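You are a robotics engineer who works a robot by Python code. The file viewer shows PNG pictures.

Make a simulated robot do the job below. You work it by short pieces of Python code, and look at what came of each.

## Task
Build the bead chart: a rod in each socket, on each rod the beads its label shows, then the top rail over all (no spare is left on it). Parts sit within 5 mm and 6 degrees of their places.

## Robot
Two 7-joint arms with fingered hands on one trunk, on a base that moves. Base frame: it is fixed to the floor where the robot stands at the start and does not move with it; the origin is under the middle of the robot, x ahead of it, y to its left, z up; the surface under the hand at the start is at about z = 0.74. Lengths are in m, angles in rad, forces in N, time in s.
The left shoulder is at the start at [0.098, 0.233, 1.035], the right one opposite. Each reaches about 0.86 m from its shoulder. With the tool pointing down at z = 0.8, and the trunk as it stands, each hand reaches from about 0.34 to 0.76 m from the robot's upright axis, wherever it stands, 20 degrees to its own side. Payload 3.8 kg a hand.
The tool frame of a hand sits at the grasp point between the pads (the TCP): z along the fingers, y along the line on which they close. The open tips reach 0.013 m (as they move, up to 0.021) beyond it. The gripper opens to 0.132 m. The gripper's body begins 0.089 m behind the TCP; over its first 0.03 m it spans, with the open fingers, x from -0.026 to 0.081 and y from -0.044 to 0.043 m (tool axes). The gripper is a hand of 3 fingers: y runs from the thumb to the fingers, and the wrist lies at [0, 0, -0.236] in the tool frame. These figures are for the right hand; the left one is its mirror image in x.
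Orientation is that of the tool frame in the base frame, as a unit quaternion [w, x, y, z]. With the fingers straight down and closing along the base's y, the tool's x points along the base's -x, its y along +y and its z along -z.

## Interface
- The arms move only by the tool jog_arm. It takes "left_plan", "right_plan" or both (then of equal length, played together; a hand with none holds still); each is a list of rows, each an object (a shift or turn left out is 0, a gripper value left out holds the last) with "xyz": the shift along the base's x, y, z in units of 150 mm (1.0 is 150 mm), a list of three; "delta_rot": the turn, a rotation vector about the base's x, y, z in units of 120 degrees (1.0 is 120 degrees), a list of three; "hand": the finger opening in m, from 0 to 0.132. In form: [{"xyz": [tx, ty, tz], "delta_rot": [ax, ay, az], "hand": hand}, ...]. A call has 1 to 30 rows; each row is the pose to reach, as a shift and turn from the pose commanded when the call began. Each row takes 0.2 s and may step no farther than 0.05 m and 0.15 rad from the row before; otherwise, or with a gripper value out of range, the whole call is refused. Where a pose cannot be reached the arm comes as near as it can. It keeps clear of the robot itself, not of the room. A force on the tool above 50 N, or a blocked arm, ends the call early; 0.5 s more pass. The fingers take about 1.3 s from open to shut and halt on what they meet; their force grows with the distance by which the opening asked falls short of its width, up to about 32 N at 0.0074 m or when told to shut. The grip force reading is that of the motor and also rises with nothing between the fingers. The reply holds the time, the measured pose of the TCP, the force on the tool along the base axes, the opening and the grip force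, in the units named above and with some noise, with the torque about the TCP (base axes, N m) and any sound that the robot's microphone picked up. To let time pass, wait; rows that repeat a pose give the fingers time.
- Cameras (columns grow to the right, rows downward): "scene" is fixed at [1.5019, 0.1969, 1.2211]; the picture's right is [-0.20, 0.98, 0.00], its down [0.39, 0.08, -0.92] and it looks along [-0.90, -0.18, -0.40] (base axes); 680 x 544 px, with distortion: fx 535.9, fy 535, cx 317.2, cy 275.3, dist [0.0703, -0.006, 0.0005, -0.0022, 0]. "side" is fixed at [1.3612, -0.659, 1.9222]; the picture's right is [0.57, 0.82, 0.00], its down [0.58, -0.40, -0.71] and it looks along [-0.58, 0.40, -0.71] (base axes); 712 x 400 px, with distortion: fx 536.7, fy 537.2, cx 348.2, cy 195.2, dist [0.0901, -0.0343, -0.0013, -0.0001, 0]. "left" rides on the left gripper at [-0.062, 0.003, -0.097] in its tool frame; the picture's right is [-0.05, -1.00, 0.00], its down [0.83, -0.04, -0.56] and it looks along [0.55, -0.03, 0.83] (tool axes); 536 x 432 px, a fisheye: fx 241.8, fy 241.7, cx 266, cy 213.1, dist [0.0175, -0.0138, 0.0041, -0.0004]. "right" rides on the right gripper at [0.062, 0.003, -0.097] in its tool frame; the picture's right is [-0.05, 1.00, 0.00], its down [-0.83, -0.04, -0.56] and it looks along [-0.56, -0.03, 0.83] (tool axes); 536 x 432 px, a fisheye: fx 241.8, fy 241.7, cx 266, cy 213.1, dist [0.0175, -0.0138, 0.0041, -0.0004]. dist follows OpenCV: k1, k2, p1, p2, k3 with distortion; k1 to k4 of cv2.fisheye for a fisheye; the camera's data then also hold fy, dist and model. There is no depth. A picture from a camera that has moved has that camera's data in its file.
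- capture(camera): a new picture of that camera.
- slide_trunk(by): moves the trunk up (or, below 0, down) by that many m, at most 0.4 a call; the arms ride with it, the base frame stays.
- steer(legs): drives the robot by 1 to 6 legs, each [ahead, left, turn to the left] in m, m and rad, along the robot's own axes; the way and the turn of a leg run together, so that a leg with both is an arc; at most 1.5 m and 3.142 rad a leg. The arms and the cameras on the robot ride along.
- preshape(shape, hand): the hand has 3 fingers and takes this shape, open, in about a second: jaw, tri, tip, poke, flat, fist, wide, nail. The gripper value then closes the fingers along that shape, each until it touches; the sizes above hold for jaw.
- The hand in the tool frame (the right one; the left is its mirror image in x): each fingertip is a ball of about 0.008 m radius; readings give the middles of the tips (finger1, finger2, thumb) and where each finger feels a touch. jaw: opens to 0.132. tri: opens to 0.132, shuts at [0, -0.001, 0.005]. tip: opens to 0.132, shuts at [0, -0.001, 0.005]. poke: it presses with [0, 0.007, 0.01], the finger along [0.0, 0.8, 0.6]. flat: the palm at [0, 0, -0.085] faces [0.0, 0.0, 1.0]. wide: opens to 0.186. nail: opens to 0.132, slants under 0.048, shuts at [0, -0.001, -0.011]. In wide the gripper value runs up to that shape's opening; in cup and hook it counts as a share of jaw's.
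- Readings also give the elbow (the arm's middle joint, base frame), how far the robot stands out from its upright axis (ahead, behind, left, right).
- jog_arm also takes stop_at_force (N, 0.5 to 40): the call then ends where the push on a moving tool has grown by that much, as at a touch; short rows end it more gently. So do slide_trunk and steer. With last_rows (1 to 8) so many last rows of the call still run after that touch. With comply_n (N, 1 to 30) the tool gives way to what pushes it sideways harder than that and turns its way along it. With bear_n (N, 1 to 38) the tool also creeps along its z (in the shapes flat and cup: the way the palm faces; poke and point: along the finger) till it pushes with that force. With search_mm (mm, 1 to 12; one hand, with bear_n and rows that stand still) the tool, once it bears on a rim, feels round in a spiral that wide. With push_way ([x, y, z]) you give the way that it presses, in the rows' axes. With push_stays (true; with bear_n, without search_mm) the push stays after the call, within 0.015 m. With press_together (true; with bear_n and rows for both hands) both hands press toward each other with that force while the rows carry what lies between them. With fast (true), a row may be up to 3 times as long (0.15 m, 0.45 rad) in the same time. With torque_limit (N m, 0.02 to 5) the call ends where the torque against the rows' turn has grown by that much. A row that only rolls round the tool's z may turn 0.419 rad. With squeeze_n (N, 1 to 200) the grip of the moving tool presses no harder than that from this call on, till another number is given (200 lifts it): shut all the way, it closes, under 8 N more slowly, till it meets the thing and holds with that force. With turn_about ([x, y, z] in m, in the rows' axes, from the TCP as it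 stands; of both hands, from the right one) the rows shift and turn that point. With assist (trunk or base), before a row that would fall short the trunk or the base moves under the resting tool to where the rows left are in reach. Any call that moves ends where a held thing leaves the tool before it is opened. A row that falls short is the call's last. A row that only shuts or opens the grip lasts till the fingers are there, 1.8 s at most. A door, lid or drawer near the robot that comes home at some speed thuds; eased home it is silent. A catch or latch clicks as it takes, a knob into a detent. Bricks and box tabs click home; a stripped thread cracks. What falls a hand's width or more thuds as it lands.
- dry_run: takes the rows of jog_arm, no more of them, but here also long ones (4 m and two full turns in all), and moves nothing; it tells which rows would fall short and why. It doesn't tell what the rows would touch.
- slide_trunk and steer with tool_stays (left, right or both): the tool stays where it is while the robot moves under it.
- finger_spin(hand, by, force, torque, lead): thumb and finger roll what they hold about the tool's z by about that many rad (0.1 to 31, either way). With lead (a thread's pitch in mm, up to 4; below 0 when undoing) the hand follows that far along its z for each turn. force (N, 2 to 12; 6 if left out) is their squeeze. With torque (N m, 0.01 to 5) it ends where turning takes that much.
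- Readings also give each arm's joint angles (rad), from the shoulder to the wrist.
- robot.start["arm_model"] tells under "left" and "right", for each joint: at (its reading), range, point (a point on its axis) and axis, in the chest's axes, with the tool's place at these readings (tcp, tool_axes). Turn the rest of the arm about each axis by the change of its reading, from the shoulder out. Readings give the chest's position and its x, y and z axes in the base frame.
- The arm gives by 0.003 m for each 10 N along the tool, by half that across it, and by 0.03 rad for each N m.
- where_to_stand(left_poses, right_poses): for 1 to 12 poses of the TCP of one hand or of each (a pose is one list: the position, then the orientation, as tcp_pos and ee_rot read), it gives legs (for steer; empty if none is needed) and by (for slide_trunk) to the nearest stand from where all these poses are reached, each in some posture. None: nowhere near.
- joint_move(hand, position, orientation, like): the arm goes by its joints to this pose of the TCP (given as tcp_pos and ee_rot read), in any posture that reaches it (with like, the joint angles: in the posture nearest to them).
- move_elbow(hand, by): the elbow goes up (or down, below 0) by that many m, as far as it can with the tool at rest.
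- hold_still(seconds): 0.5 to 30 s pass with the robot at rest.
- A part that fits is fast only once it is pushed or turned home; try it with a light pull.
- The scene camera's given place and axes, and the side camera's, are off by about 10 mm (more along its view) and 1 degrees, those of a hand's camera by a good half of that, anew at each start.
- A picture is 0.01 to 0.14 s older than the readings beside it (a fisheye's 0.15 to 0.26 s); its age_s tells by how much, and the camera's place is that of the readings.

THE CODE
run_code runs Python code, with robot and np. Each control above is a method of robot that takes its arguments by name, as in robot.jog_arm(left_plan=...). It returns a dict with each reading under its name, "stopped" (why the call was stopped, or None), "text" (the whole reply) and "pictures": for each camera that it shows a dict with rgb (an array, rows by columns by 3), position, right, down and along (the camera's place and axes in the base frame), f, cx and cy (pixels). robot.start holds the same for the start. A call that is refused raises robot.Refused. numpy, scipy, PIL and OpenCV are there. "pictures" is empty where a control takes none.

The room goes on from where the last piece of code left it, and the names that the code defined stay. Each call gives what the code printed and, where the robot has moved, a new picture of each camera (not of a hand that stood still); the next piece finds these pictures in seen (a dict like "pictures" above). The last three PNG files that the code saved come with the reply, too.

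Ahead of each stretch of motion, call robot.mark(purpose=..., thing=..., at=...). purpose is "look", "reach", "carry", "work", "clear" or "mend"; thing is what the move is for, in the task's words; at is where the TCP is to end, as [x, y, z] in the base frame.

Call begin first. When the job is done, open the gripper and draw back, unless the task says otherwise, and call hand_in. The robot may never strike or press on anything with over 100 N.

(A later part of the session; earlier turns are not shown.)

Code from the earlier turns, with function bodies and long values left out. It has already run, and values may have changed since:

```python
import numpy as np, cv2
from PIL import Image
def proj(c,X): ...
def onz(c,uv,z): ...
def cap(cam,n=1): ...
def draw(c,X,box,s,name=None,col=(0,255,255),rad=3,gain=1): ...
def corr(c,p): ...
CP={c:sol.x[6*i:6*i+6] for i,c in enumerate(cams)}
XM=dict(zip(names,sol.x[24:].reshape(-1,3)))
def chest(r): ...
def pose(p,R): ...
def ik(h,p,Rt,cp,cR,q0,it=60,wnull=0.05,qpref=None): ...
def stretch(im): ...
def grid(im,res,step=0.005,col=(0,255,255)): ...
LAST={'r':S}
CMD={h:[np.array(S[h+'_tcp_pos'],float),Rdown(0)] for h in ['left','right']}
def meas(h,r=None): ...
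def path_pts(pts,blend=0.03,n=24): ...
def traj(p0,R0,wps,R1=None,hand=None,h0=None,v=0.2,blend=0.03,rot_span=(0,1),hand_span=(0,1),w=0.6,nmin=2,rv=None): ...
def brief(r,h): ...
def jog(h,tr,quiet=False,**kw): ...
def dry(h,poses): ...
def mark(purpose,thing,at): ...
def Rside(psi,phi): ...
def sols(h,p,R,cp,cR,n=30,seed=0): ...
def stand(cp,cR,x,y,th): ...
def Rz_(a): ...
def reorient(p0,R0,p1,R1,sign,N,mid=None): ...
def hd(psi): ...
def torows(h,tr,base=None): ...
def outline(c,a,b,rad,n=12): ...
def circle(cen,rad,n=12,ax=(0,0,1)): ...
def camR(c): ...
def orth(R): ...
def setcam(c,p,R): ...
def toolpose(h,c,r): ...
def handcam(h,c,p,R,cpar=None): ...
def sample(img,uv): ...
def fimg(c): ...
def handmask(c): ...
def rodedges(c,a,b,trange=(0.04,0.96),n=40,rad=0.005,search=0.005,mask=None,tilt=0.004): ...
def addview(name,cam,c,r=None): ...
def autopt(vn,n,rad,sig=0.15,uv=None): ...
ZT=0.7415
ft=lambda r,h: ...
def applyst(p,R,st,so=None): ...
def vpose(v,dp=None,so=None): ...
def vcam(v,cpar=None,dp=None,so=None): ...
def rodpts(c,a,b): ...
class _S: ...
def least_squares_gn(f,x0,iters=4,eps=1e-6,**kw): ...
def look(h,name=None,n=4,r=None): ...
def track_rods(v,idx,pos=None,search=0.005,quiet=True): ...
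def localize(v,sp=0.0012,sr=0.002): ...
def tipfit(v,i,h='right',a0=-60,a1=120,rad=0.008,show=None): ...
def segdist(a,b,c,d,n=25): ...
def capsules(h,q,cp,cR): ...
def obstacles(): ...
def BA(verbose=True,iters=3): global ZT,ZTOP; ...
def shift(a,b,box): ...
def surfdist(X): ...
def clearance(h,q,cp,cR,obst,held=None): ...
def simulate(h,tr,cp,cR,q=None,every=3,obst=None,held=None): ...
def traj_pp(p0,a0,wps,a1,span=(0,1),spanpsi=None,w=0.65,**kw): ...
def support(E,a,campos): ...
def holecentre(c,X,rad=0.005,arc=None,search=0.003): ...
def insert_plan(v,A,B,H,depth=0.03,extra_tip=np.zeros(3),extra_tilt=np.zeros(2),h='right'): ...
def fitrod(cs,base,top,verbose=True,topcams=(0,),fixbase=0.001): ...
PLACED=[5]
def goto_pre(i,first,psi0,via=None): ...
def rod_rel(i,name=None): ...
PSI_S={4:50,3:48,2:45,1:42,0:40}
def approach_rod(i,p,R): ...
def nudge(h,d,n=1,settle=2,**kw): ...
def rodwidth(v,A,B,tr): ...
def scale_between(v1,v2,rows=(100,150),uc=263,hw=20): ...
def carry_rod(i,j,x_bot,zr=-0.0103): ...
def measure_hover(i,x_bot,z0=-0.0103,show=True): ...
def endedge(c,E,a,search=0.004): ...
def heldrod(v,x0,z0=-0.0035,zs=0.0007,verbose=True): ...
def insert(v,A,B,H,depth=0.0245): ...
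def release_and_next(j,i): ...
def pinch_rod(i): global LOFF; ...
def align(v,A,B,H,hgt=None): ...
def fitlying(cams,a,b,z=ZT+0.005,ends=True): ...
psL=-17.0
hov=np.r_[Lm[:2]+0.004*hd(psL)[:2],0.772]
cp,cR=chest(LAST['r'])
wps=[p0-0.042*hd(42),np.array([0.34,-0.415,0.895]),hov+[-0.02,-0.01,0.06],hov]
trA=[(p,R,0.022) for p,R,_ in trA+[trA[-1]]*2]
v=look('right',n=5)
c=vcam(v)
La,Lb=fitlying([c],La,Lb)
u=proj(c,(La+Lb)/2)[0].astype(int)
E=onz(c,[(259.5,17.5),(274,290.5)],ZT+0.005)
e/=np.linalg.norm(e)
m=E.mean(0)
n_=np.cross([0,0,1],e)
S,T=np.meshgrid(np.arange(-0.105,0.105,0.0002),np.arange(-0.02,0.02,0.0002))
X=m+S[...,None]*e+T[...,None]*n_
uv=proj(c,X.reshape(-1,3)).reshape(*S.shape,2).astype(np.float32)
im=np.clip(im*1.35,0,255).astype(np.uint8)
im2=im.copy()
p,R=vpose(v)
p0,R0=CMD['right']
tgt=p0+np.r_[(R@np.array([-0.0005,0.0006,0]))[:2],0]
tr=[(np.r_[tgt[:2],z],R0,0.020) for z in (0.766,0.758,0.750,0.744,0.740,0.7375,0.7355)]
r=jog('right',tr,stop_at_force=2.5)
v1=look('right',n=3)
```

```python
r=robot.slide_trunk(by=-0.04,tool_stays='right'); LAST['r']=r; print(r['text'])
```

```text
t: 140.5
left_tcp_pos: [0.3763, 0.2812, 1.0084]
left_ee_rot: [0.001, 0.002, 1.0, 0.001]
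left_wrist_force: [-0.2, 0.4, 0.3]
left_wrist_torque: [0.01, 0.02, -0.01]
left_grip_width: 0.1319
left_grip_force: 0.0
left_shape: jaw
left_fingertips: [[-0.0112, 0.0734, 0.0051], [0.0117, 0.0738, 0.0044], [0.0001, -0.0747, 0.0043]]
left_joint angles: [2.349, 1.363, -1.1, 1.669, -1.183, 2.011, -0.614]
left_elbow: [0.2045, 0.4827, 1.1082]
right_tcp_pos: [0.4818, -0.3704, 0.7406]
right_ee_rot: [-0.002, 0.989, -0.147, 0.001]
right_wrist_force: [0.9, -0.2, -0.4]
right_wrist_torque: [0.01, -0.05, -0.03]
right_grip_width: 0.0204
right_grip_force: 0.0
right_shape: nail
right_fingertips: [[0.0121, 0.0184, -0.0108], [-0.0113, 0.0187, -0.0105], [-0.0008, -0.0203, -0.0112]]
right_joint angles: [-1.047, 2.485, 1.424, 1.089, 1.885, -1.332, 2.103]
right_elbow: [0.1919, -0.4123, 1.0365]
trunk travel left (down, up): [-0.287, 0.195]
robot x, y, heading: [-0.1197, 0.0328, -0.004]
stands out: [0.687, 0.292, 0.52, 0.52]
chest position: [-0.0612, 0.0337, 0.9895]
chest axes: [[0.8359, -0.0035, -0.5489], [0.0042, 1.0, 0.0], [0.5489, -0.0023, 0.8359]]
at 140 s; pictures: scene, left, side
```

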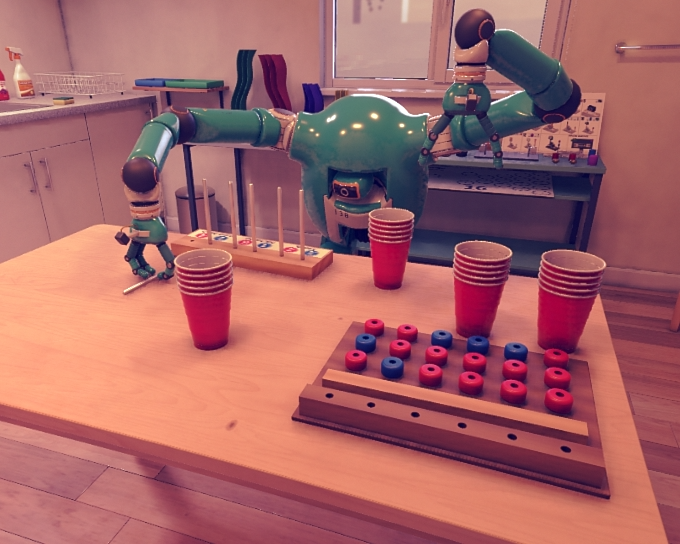

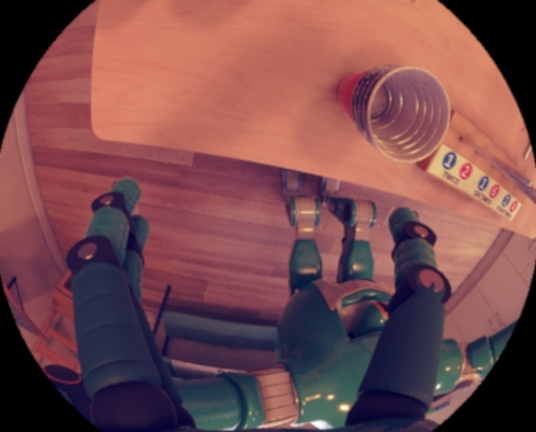

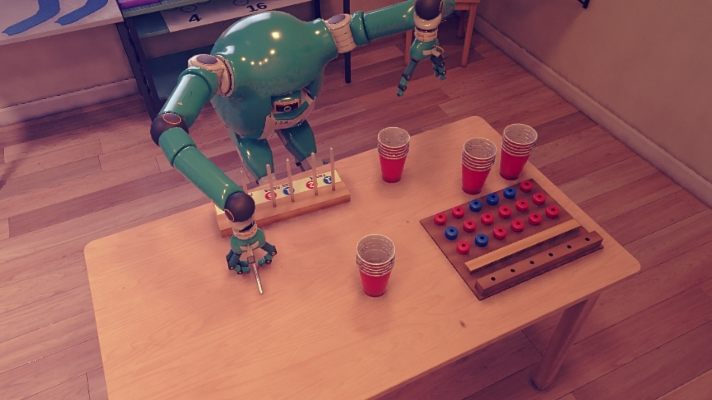

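```python
v1=look('right',n=4); p,R=vpose(v1); CMD['right']=[p.copy(),R.copy()]
print('rod mid in tool',R.T@(m+0.0015*e-p),R.T@e, R[:,2])
Rl=Rside(np.degrees(np.arctan2(e[1],e[0])),90)
tgt=m+0.003*e+Rl@np.array([0,0.0005,0])
tr=[(np.r_[tgt[:2],z],Rl,0.020) for z in (0.739,0.7372,0.7355)]
r=jog('right',tr,stop_at_force=2.5); print(r['right_fingertips'],r['right_joint angles'])
```

```text
rod mid in tool [ 0.0009 -0.0009 -0.0043] [ 1.     -0.0019  0.0019] [ 0.003   0.0034 -1.    ]
t=141.8 right p=[ 0.4844 -0.3701  0.7383] err_mm=[0. 0. 0.] rot_err=[ 0.002  0.002 -0.001] F=[0.2, -0.2, 0.4] T=[0.03, 0.02, -0.01] w=0.0206 gf=0.1 stop=stopped in row 3 (right hand): the force on the tool changed by as much as was asked; the commanded pose now lies on the row's line, as far along as the tool got
    right joints allow a turn about the tool's z of: [0.873, -5.061] | stopped in row 3 (right hand): the force on the tool changed by as much as was asked; the commanded pose now lies on the row's line, as far along as the tool got
[[0.0121, 0.0184, -0.0108], [-0.0113, 0.0187, -0.0105], [0.0, -0.0201, -0.0117]] [-0.997, 2.512, 1.316, 1.059, 1.955, -1.304, 2.079]
at 142 s; pictures: scene, side
```

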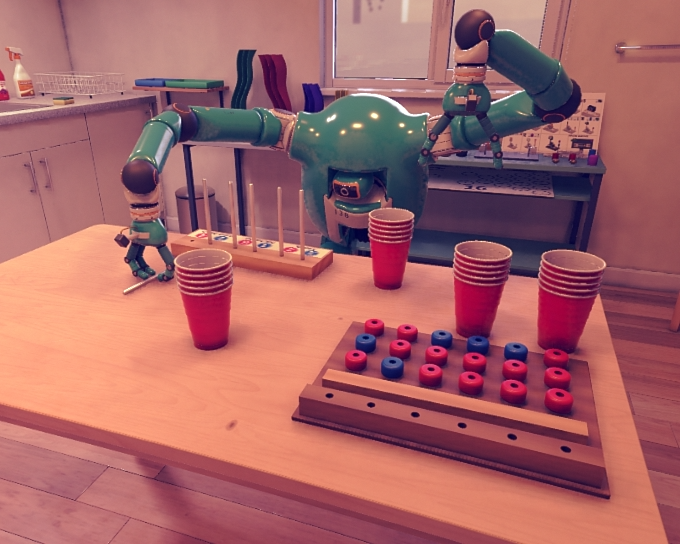

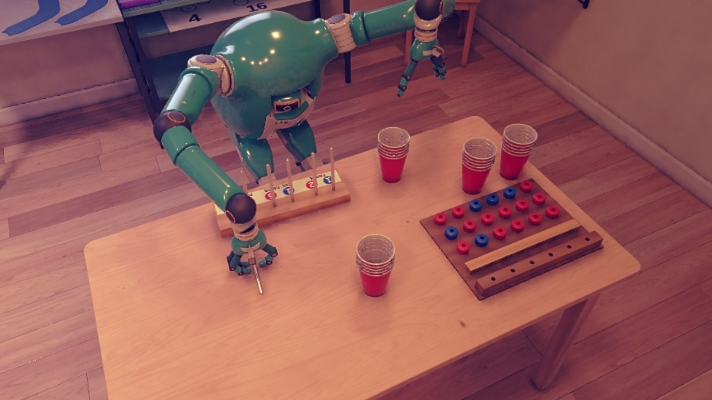

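```python
p0,R0=CMD['right']
r=jog('right',[(p0,R0,0.020),(p0,R0,0.020),(p0,R0,0.0),(p0,R0,0.0)],bear_n=3,squeeze_n=5); print(r['right_fingertips'])
v2=look('right',n=4); print(vpose(v2)[0])
cc=handcam('right',v2['c'],np.zeros(3),np.eye(3)); crop_=draw(cc,None,(200,150,360,280),6,'a.png',gain=1.4)
```

```text
t=143.1 right p=[ 0.4847 -0.3711  0.738 ] err_mm=[0. 0. 0.] rot_err=[ 0.004 -0.001 -0.001] F=[-0.4, -1.5, 3.1] T=[0.0, 0.02, 0.02] w=0.0059 gf=4.8 stop=None
    left_mean force: [0.13, -0.04, -0.01] | right_mean force: [0.15, 0.2, 2.87] | right_touch: [[0.0121, 0.0055, -0.0059], [-0.0118, 0.0061, -0.0065], [0.0005, -0.0094, -0.007]] | right joints allow a turn about the tool's z of: [0.873, -5.061]
[[0.0116, 0.0097, -0.0109], [-0.0124, 0.0089, -0.0102], [-0.0005, -0.0141, -0.0128]]
[ 0.4851 -0.3719  0.7383]
at 143 s; pictures: scene, right, side, a.png
```

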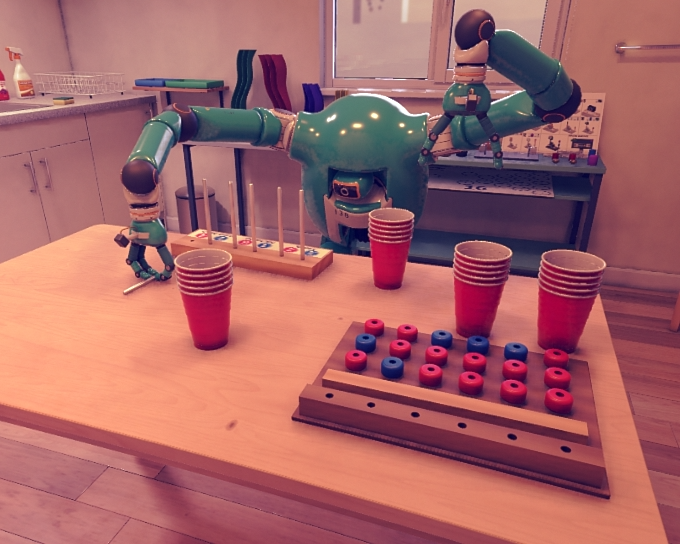

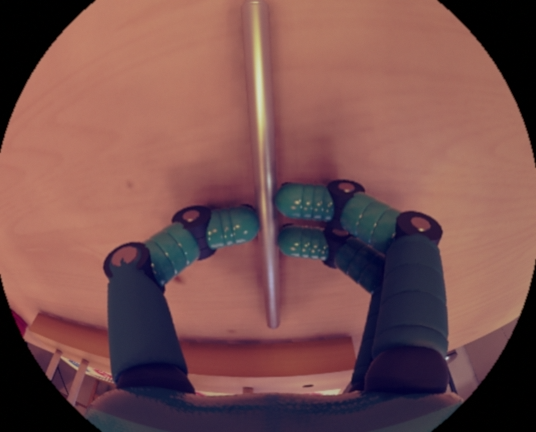

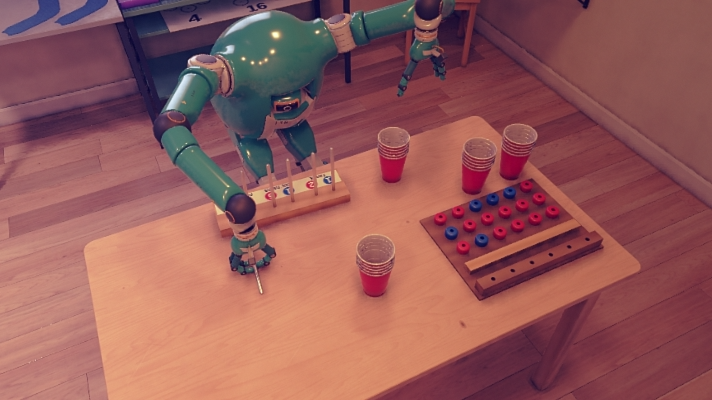

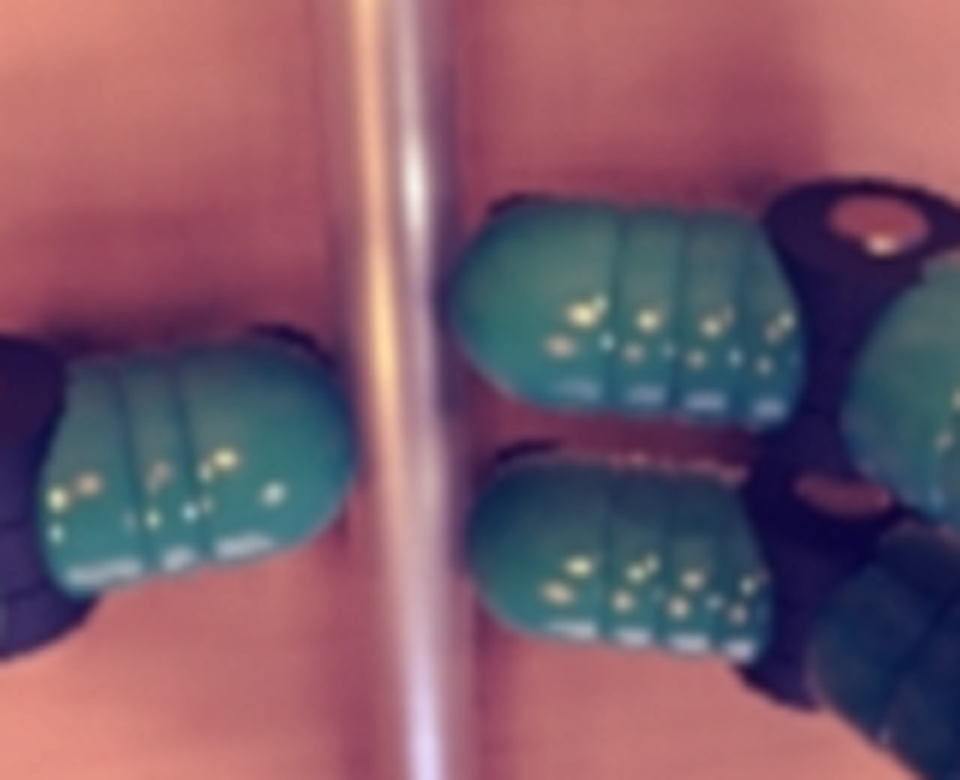

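```python
p,R=vpose(v2); CMD['right']=[p-[0,0,0.0009],Rl.copy()]
p0,R0=CMD['right']
mark('mend','fallen rod',XM['S0']+[0,0,0.072])
r=jog('right',[(p0+[0,0,z],R0,0.0) for z in (0.003,0.008,0.015,0.021,0.021,0.021)]); print(r['right_fingertips'])
v3=look('right',n=5); cc=handcam('right',v3['c'],np.zeros(3),np.eye(3))
Image.fromarray(np.hstack([draw(cc,None,(220,0,320,340),3,gain=1.3),draw(handcam('right',v2['c'],np.zeros(3),np.eye(3)),None,(220,0,320,340),3,gain=1.3)])).save('a.png')
cs2=corr(cap('scene',4),CP['scene']); draw(cs2,None,(110,230,200,310),8,'b.png');
```

```text
t=144.5 right p=[ 0.4843 -0.3684  0.756 ] err_mm=[-0.8  3.5 -2.4] rot_err=[ 0.002  0.002 -0.001] F=[-0.2, 0.0, -0.2] T=[0.05, 0.03, 0.0] w=0.0036 gf=5.2 stop=None
    left_mean force: [-0.33, 0.35, 0.33] | right_mean force: [0.12, 0.11, -0.43] | right_touch: [[0.0111, 0.003, -0.0041], [-0.0123, 0.0029, -0.0051], [0.0015, -0.0057, -0.0048]] | right joints allow a turn about the tool's z of: [0.873, -5.061]
[[0.0116, 0.0097, -0.0109], [-0.0116, 0.009, -0.0103], [-0.0002, -0.0135, -0.0118]]
at 145 s; pictures: scene, right, side, a.png, b.png
```

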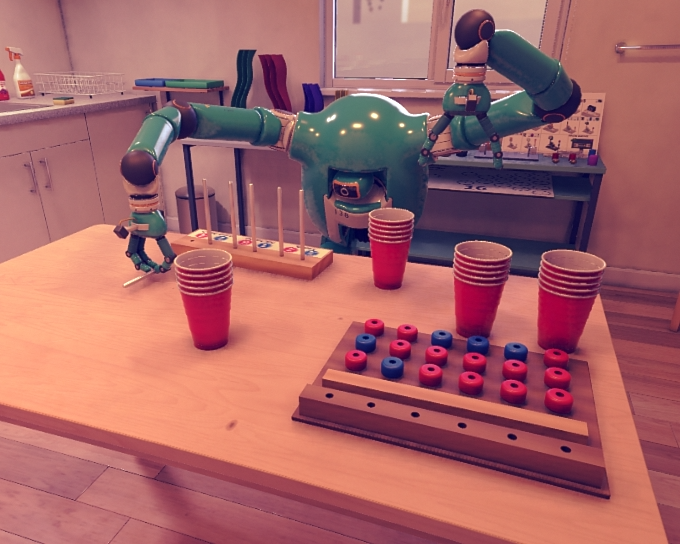

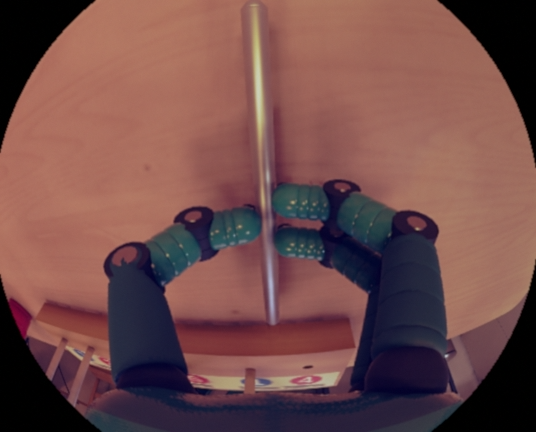

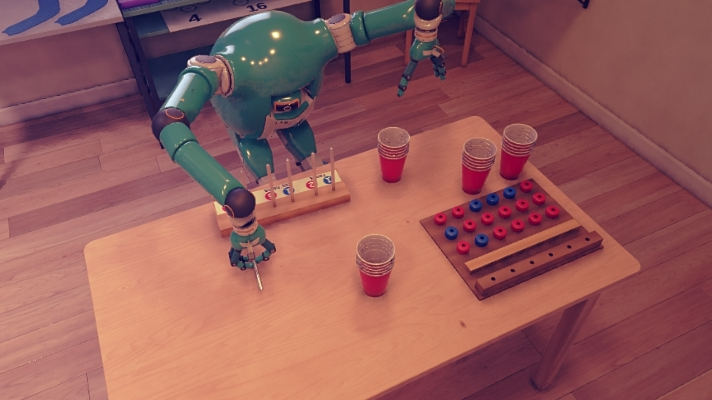

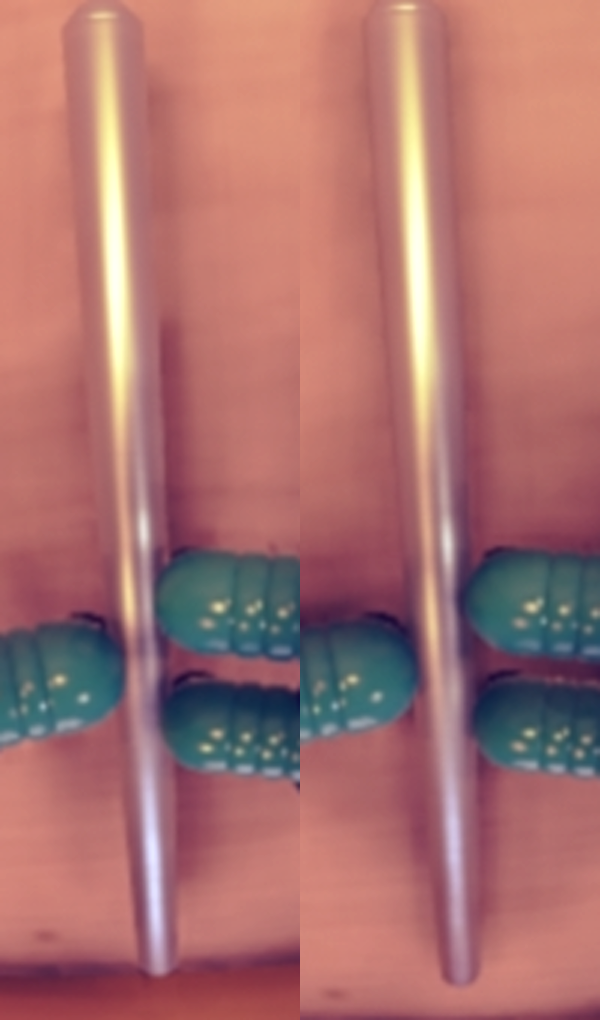

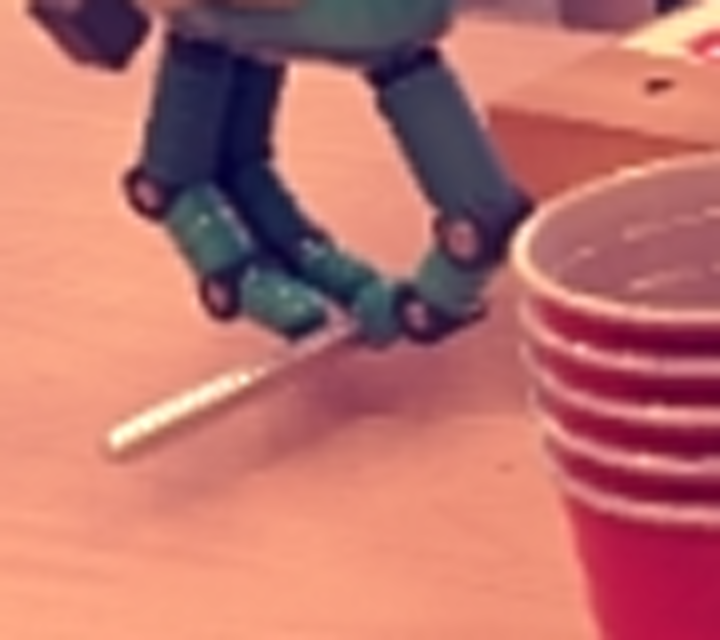

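```python
p,R=vpose(v3); CMD['right']=[p.copy(),Rl.copy()]; p0=p.copy(); psL=np.degrees(np.arctan2(e[1],e[0]))
cp,cR=chest(LAST['r']); x_bot=-0.097
def jsteps(h,tr,cp,cR,q=None):
    q=np.array(LAST['r'][h+'_joint angles']) if q is None else q; st=[]
    for p,R,g in tr:
        q2,e_,er,pts=ik(h,p,R,cp,cR,q); st.append(np.abs(q2-q).max()); q=q2
    return np.round(st,2)
PB={}
for ps in (20,30,40):
    s=XM['S0']; tgt=s+[0,0,0.018-x_bot]+0.0045*hd(ps)
    wps=[p0+[0,0,0.02],p0+[-0.02,-0.035,0.135],tgt+[0.03,-0.04,0.01],tgt]
    trB=traj_pp(p0,(psL,90),wps,(ps,0),span=(0.08,0.9),spanpsi=(0.3,0.95),v=0.115,w=0.52,blend=[0.01,0.05,0.03]); print('ps',ps,len(trB),jsteps('right',trB,cp,cR)); PB[ps]=trB
    simulate('right',trB+[(tgt-[0,0,0.043],trB[-1][1],None)],cp,cR,every=4,held=(np.array([-0.097,0,-0.004]),np.array([0.093,0,-0.004]),0.005))
```

```text
ps 20 27 [0.01 0.02 0.02 0.09 0.09 0.09 0.09 0.09 0.09 0.09 0.09 0.09 0.09 0.1  0.11 0.13 0.14 0.13 0.11 0.1  0.1  0.09 0.08 0.05 0.02 0.03 0.01]
3 [-0.88  2.43  1.32  1.16  1.91 -1.35  2.13] 0.0 0.0 elbow [ 0.18 -0.42  1.07] [('held', (0.025, 'table')), ('knuckles', (0.063, 'table'))]
7 [-0.75  2.2   1.31  1.54  1.66 -1.21  2.35] 0.0 0.0 elbow [ 0.12 -0.46  1.09] [('held', (0.037, 'table')), ('brk', (0.072, 'set1'))]
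11 [-0.69  1.94  1.32  1.9   1.32 -1.02  2.46] 0.0 0.0 elbow [ 0.04 -0.5   1.08] [('held', (0.048, 'table')), ('wrist', (0.055, 'set1'))]
15 [-0.7   1.61  1.24  2.22  0.89 -0.67  2.56] 0.0 0.0 elbow [-0.05 -0.53  1.05] [('held', (0.037, 'table')), ('knuckles', (0.045, 'set1'))]
19 [-0.54  1.28  0.94  2.32  0.44 -0.24  2.63] 0.0 0.0 elbow [-0.14 -0.52  0.98] [('knuckles', (0.024, 'set1')), ('held', (0.024, 'table'))]
23 [-0.42  1.06  0.76  2.33  0.3   0.07  2.53] 0.0 0.0 elbow [-0.18 -0.49  0.92] [('held', (0.018, 'table')), ('knuckles', (0.03, 'set1'))]
27 [-0.36  0.96  0.58  2.33  0.22  0.12  2.44] 0.0 0.0 elbow [-0.2  -0.48  0.88] [('held', (-0.005, 'table')), ('brk', (0.017, 'table'))]
ps 30 28 [0.01 0.02 0.02 0.08 0.09 0.09 0.09 0.09 0.09 0.09 0.09 0.09 0.09 0.09 0.1  0.12 0.13 0.14 0.14 0.15 0.15 0.13 0.11 0.09 0.06 0.02 0.03 0.01]
3 [-0.88  2.43  1.32  1.15  1.91 -1.36  2.12] 0.0 0.0 elbow [ 0.18 -0.42  1.07] [('held', (0.025, 'table')), ('knuckles', (0.062, 'table'))]
7 [-0.76  2.22  1.31  1.51  1.68 -1.22  2.33] 0.0 0.0 elbow [ 0.12 -0.46  1.08] [('held', (0.036, 'table')), ('brk', (0.074, 'set1'))]
11 [-0.7   1.96  1.32  1.86  1.37 -1.04  2.41] 0.0 0.0 elbow [ 0.05 -0.5   1.08] [('held', (0.047, 'table')), ('wrist', (0.058, 'set1'))]
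15 [-0.71  1.63  1.26  2.15  1.07 -0.65  2.39] 0.0 0.0 elbow [-0.05 -0.52  1.05] [('held', (0.04, 'table')), ('knuckles', (0.051, 'set1'))]
19 [-0.7   1.38  1.05  2.23  0.84 -0.1   2.29] 0.0 0.0 elbow [-0.13 -0.52  1.02] [('held', (0.026, 'table')), ('knuckles', (0.029, 'set1'))]
23 [-0.69  1.29  0.85  2.18  0.75  0.37  2.2 ] 0.0 0.0 elbow [-0.15 -0.52  1.  ] [('held', (0.019, 'table')), ('knuckles', (0.038, 'set1'))]
27 [-0.7   1.26  0.81  2.24  0.72  0.43  2.17] 0.0 0.0 elbow [-0.16 -0.51  1.  ] [('held', (0.013, 'table')), ('knuckles', (0.041, 'set1'))]
28 [-0.58  1.27  0.61  2.18  0.71  0.46  2.07] 0.0 0.0 elbow [-0.15 -0.51  0.97] [('held', (-0.005, 'table')), ('brk', (0.024, 'table'))]
ps 40 30 [0.01 0.02 0.02 0.06 0.08 0.08 0.08 0.08 0.08 0.08 0.08 0.08 0.08 0.08 0.09 0.11 0.12 0.14 0.15 0.27 0.56 0.25 0.16 0.12 0.09 0.07 0.05 0.02 0.03
 0.01]
3 [-0.89  2.44  1.32  1.13  1.92 -1.37  2.11] 0.0 0.0 elbow [ 0.18 -0.42  1.07] [('held', (0.024, 'table')), ('knuckles', (0.06, 'table'))]
7 [-0.77  2.24  1.31  1.47  1.71 -1.24  2.3 ] 0.0 0.0 elbow [ 0.13 -0.45  1.08] [('held', (0.034, 'table')), ('brk', (0.078, 'set1'))]
11 [-0.7   2.01  1.32  1.79  1.44 -1.07  2.38] 0.0 0.0 elbow [ 0.07 -0.49  1.08] [('held', (0.046, 'table')), ('wrist', (0.062, 'set1'))]
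15 [-0.71  1.71  1.3   2.07  1.23 -0.73  2.28] 0.0 0.0 elbow [-0.02 -0.52  1.06] [('held', (0.044, 'table')), ('wrist', (0.058, 'set1'))]
19 [-0.89  1.48  1.23  2.15  1.47 -0.12  1.76] 0.0 0.0 elbow [-0.1  -0.52  1.05] [('held', (0.029, 'table')), ('knuckles', (0.034, 'set1'))]
23 [-0.12  1.01  0.84  2.1   2.19 -0.6   0.67] 0.0 0.0 elbow [-0.14 -0.49  0.86] [('held', (0.022, 'table')), ('knuckles', (0.043, 'set1'))]
27 [-0.01  0.85  0.81  2.08  2.32 -0.81  0.47] 0.0 0.0 elbow [-0.14 -0.46  0.81] [('held', (0.015, 'table')), ('knuckles', (0.048, 'set1'))]
30 [-0.    0.76  0.73  2.07  2.29 -0.84  0.37] 0.0 0.0 elbow [-0.15 -0.44  0.78] [('held', (-0.005, 'table')), ('brk', (0.031, 'table'))]
at 145 s; pictures: none, as the robot has not moved
```

```python
trB=PB[30]+[PB[30][-1]]*2; PSI_S[0]=30
r=jog('right',trB); print(r['right_joint angles'],r['right_fingertips'])
if r.get('right_touch'): v,A,B,H=measure_hover(0,x_bot,z0=-0.0045)
```

```text
t=150.6 right p=[ 0.3186 -0.3474  0.8897] err_mm=[-0.2 -0.8  0.1] rot_err=[0.001 0.    0.001] F=[0.0, 0.1, -0.5] T=[0.0, 0.01, 0.01] w=0.0035 gf=4.8 stop=None
    left_mean force: [-0.7, 0.14, 0.03] | right_mean force: [0.24, -0.25, -0.42] | right_touch: [[0.0076, 0.0025, -0.0058], [-0.0148, 0.0034, -0.0046], [-0.001, -0.0062, -0.0043]] | right joints allow a turn about the tool's z of: [1.222, -6.283]
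[-0.714, 1.271, 0.803, 2.238, 0.742, 0.438, 2.142] [[0.0115, 0.0079, -0.0109], [-0.012, 0.0086, -0.0107], [-0.0002, -0.0135, -0.0118]]
in the notch
held: bottom [-98.2  -1.4  -2.7] top [91.8 -0.9 -5.9] tilt deg [ 0.16 -0.98] n 30 w 9.86 cost 12.0 edge 20.0 8.7
hole [ 0.3151 -0.3496  0.7746] 4.79 36 0.04 tip-hole [ 0.1  1.5 17. ] tilt [-0.68 -0.67]
Traceback (most recent call last):
  File "code99", line 3, in <module>
    if r.get('right_touch'): v,A,B,H=measure_hover(0,x_bot,z0=-0.0045)
                                     ~~~~~~~~~~~~~^^^^^^^^^^^^^^^^^^^^
  File "code71", line 20, in measure_hover
    u=proj(c,Bw)[0].astype(int); b=draw(c,rodpts(c,Aw,Bw),(u[0]-22,u[1]-14,u[0]+22,u[1]+30),12,gain=1.3,rad=2,col=(0,0,255))
                                   ~~~~^^^^^^^^^^^^^^^^^^^^^^^^^^^^^^^^^^^^^^^^^^^^^^^^^^^^^^^^^^^^^^^^^^^^^^^^^^^^^^^^^^^^^
  File "code6", line 10, in draw
    im=cv2.resize(c['rgb'][y0:y1,x0:x1],None,fx=s,fy=s,interpolation=cv2.INTER_CUBIC)
cv2.error: OpenCV(4.12.0) /io/opencv/modules/imgproc/src/resize.cpp:4208: error: (-215:Assertion failed) !ssize.empty() in function 'resize'
at 151 s; pictures: scene, right, side
```

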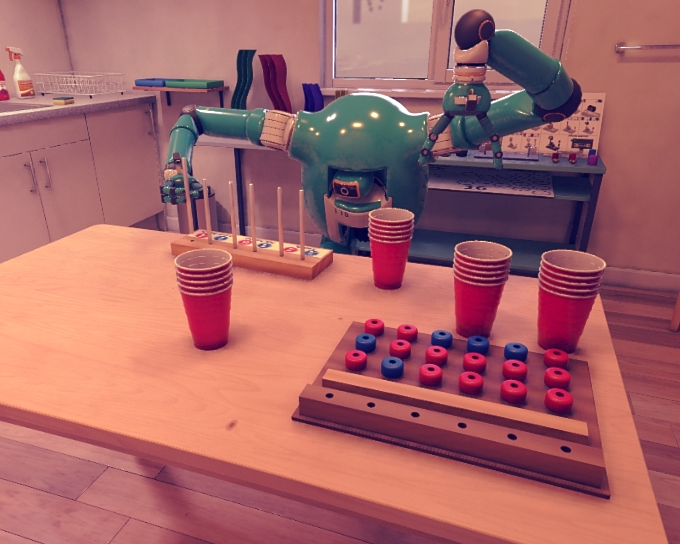

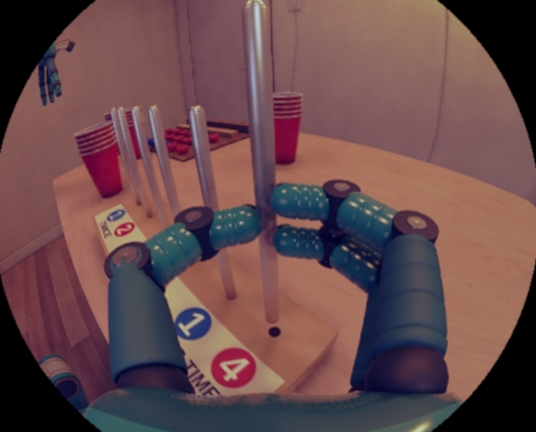

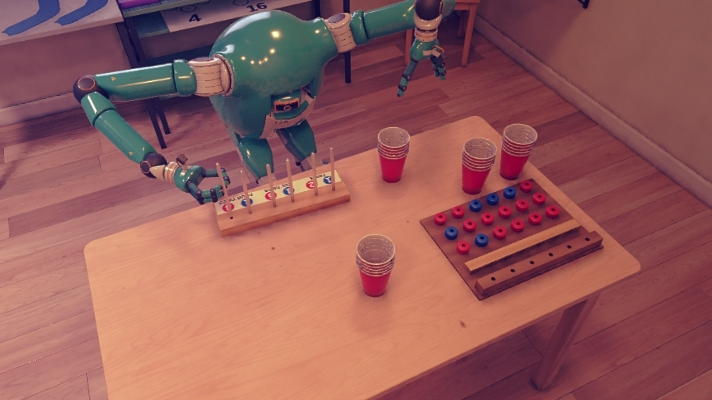

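```python
v=look('right',n=6); A,B=heldrod(v,x_bot,z0=-0.0048); c=vcam(v); p,R=vpose(v)
H,rr,n,sd=holecentre(c,XM['S0']); Aw,Bw=p+R@A,p+R@B; print(Aw-H,np.degrees((Bw-Aw)[:2]/0.19))
cs=corr(cap('scene',8),CP['scene']); cd=corr(cap('side',8),CP['side'])
ims=[]
for cam,s_ in ((cs,7),(cd,10)):
    X=np.r_[rodpts(cam,Aw,Bw),rodpts(cam,XM['S1'],XM['S1']+[0,0,0.165]),circle(H,0.005,10)]
    u=proj(cam,(Aw+Bw)/2)[0].astype(int); hh=350//s_+4; ww=200//s_
    im=draw(cam,X,(u[0]-ww,u[1]-hh+5,u[0]+ww,u[1]+hh+5),s_,rad=2,col=(0,0,255),gain=1.1); ims.append(im[:750])
u=proj(c,H)[0].astype(int); ims.append(draw(c,np.r_[rodpts(c,Aw,Bw),circle(H,rr,16)],(u[0]-15,u[1]-38,u[0]+15,u[1]+12),15,gain=1.5,rad=2,col=(0,0,255)))
Image.fromarray(np.hstack(ims)).save('a.png')
for cam in (cs,cd):
    for nm,a,b in (('held',Aw,Bw),('S1',XM['S1'],XM['S1']+[0,0,0.165]),('S2',XM['S2'],XM['S2']+[0,0,0.165])):
        E=rodedges(cam,a,b,n=30,search=0.004,tilt=0.006)
        if E is not None: print(nm,len(E),np.round(np.polyval(np.polyfit(E[:,2],E[:,4],1),[0,1])*1000,1),np.round(E[:,2].min(),2),np.round(E[:,2].max(),2),np.round(np.median(E[:,3])*1000,1))
```

```text
held: bottom [-98.4  -1.4  -2.6] top [91.6 -0.9 -6.5] tilt deg [ 0.16 -1.19] n 30 w 9.89 cost 10.8 edge 19.8 8.6
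[0.0002 0.0015 0.0169] [-0.868  -0.7792]
held 25 [-0.9 -1.2] 0.04 0.96 10.5
S1 26 [0.2 0.1] 0.04 0.9 10.3
S2 29 [0.  0.1] 0.04 0.96 9.7
held 11 [-0.4 -1.5] 0.26 0.93 10.4
S1 16 [ 0.1 -0.2] 0.04 0.83 10.3
S2 17 [0.4 0.4] 0.04 0.96 10.7
at 151 s; pictures: a.png
```

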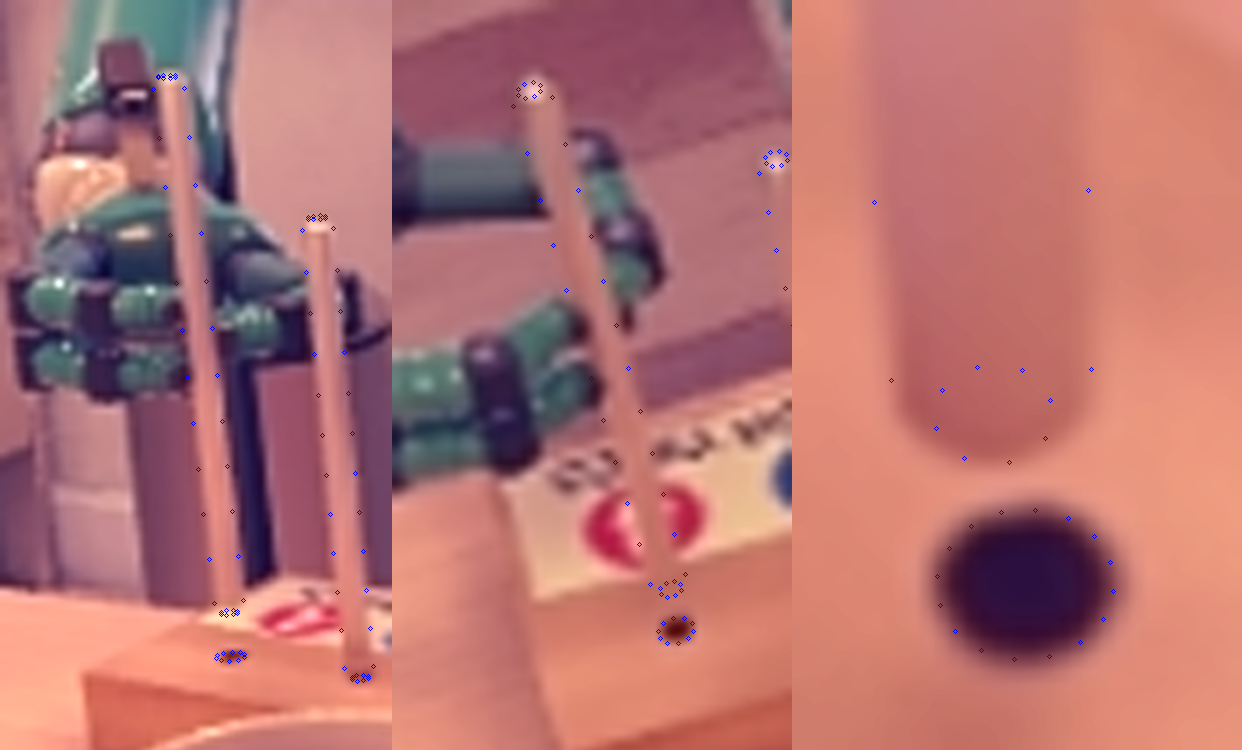

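```python
r,dep,sh=insert(v,A,B,H,depth=0.024)
```

```text
t=152.8 right p=[ 0.3204 -0.3476  0.8495] err_mm=[ 0.3 -0.8  0.9] rot_err=[-0.001  0.001  0.001] F=[-1.9, 0.2, -0.2] T=[-0.01, 0.0, -0.01] w=0.0035 gf=5.0 stop=None
    right_touch: [[0.0094, 0.0035, -0.0048], [-0.0151, 0.0032, -0.0048], [-0.0008, -0.0061, -0.0047]] | right joints allow a turn about the tool's z of: [1.222, -6.283]
depth 0.0234 top moved px [-0.0284 -0.7772] fingertips [[0.0115, 0.0079, -0.0109], [-0.012, 0.0086, -0.0107], [-0.0002, -0.0135, -0.0118]]
at 153 s; pictures: scene, right, side
```

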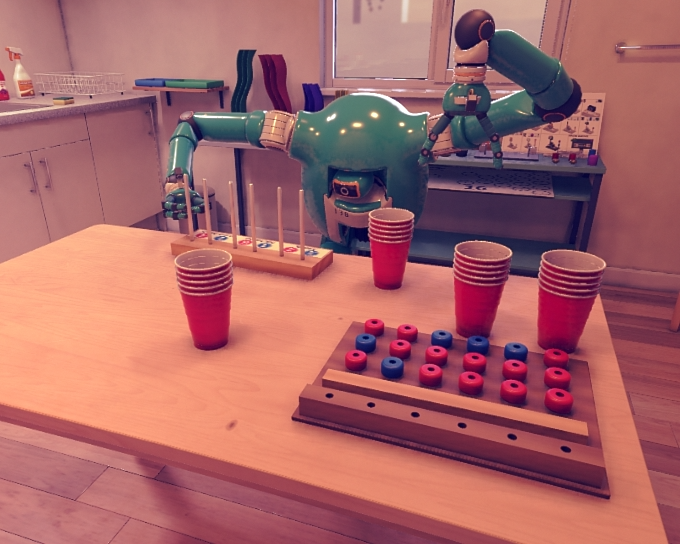

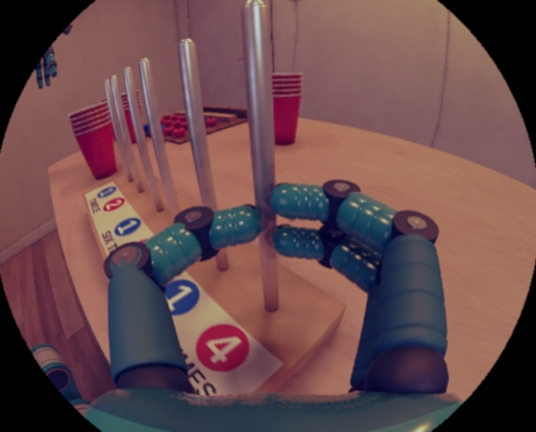

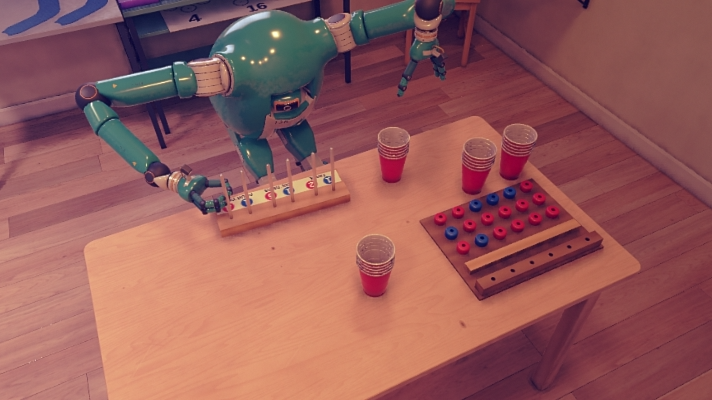

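```python
if 0 not in PLACED: PLACED.append(0)
cs=corr(cap('scene',4),CP['scene']); cd=corr(cap('side',4),CP['side']); vl=look('left',n=4); cl=vcam(vl)
def gridded(c,box,s,name,gain=1.3,step=20):
    im=draw(c,None,box,s,gain=gain); x0,y0,x1,y1=box
    for x in range((x0//step+1)*step,x1,step):
        X=int((x-x0+0.5)*s); cv2.line(im,(X,0),(X,8),(255,255,0),1); cv2.putText(im,str(x),(X-12,20),0,0.4,(255,255,0),1)
    for y in range((y0//step+1)*step,y1,step):
        Y=int((y-y0+0.5)*s); cv2.line(im,(0,Y),(8,Y),(255,255,0),1); cv2.putText(im,str(y),(10,Y+4),0,0.4,(255,255,0),1)
    Image.fromarray(im).save(name); return im
gridded(cs,(260,80,480,290),5,'a.png'); gridded(cd,(180,0,400,210),5,'b.png'); gridded(cl,(220,140,470,432),4,'c.png',gain=1.7)
print(LAST['r']['text'])
```

```text
t: 152.8
left_tcp_pos: [0.3761, 0.2816, 1.0083]
left_ee_rot: [0.0, 0.002, 1.0, 0.001]
left_wrist_force: [0.1, -0.4, 0.2]
left_wrist_torque: [0.0, -0.01, 0.02]
left_grip_width: 0.1319
left_grip_force: 0.1
left_shape: jaw
left_fingertips: [[-0.0112, 0.0734, 0.0051], [0.0117, 0.0738, 0.0044], [0.0001, -0.0747, 0.0043]]
left_joint angles: [2.34, 1.365, -1.103, 1.674, -1.187, 2.002, -0.614]
left_elbow: [0.203, 0.4831, 1.1097]
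right_tcp_pos: [0.3204, -0.3476, 0.8495]
right_ee_rot: [-0.18, 0.69, 0.187, 0.676]
right_wrist_force: [-1.9, 0.2, -0.2]
right_wrist_torque: [-0.01, 0.0, -0.01]
right_grip_width: 0.0035
right_grip_force: 5.0
right_shape: nail
right_fingertips: [[0.0115, 0.0079, -0.0109], [-0.012, 0.0086, -0.0107], [-0.0002, -0.0135, -0.0118]]
right_touch: [[0.0094, 0.0035, -0.0048], [-0.0151, 0.0032, -0.0048], [-0.0008, -0.0061, -0.0047]]
right_joint angles: [-0.62, 1.285, 0.639, 2.19, 0.733, 0.452, 2.063]
right_elbow: [-0.1488, -0.5182, 0.9841]
right joints allow a turn about the tool's z of: [1.222, -6.283]
trunk travel left (down, up): [-0.287, 0.195]
robot x, y, heading: [-0.1197, 0.0327, -0.004]
stands out: [0.581, 0.291, 0.521, 0.616]
chest position: [-0.0612, 0.0331, 0.9906]
chest axes: [[0.8375, -0.0035, -0.5464], [0.0042, 1.0, 0.0001], [0.5464, -0.0023, 0.8375]]
at 153 s; pictures: a.png, b.png, c.png
```

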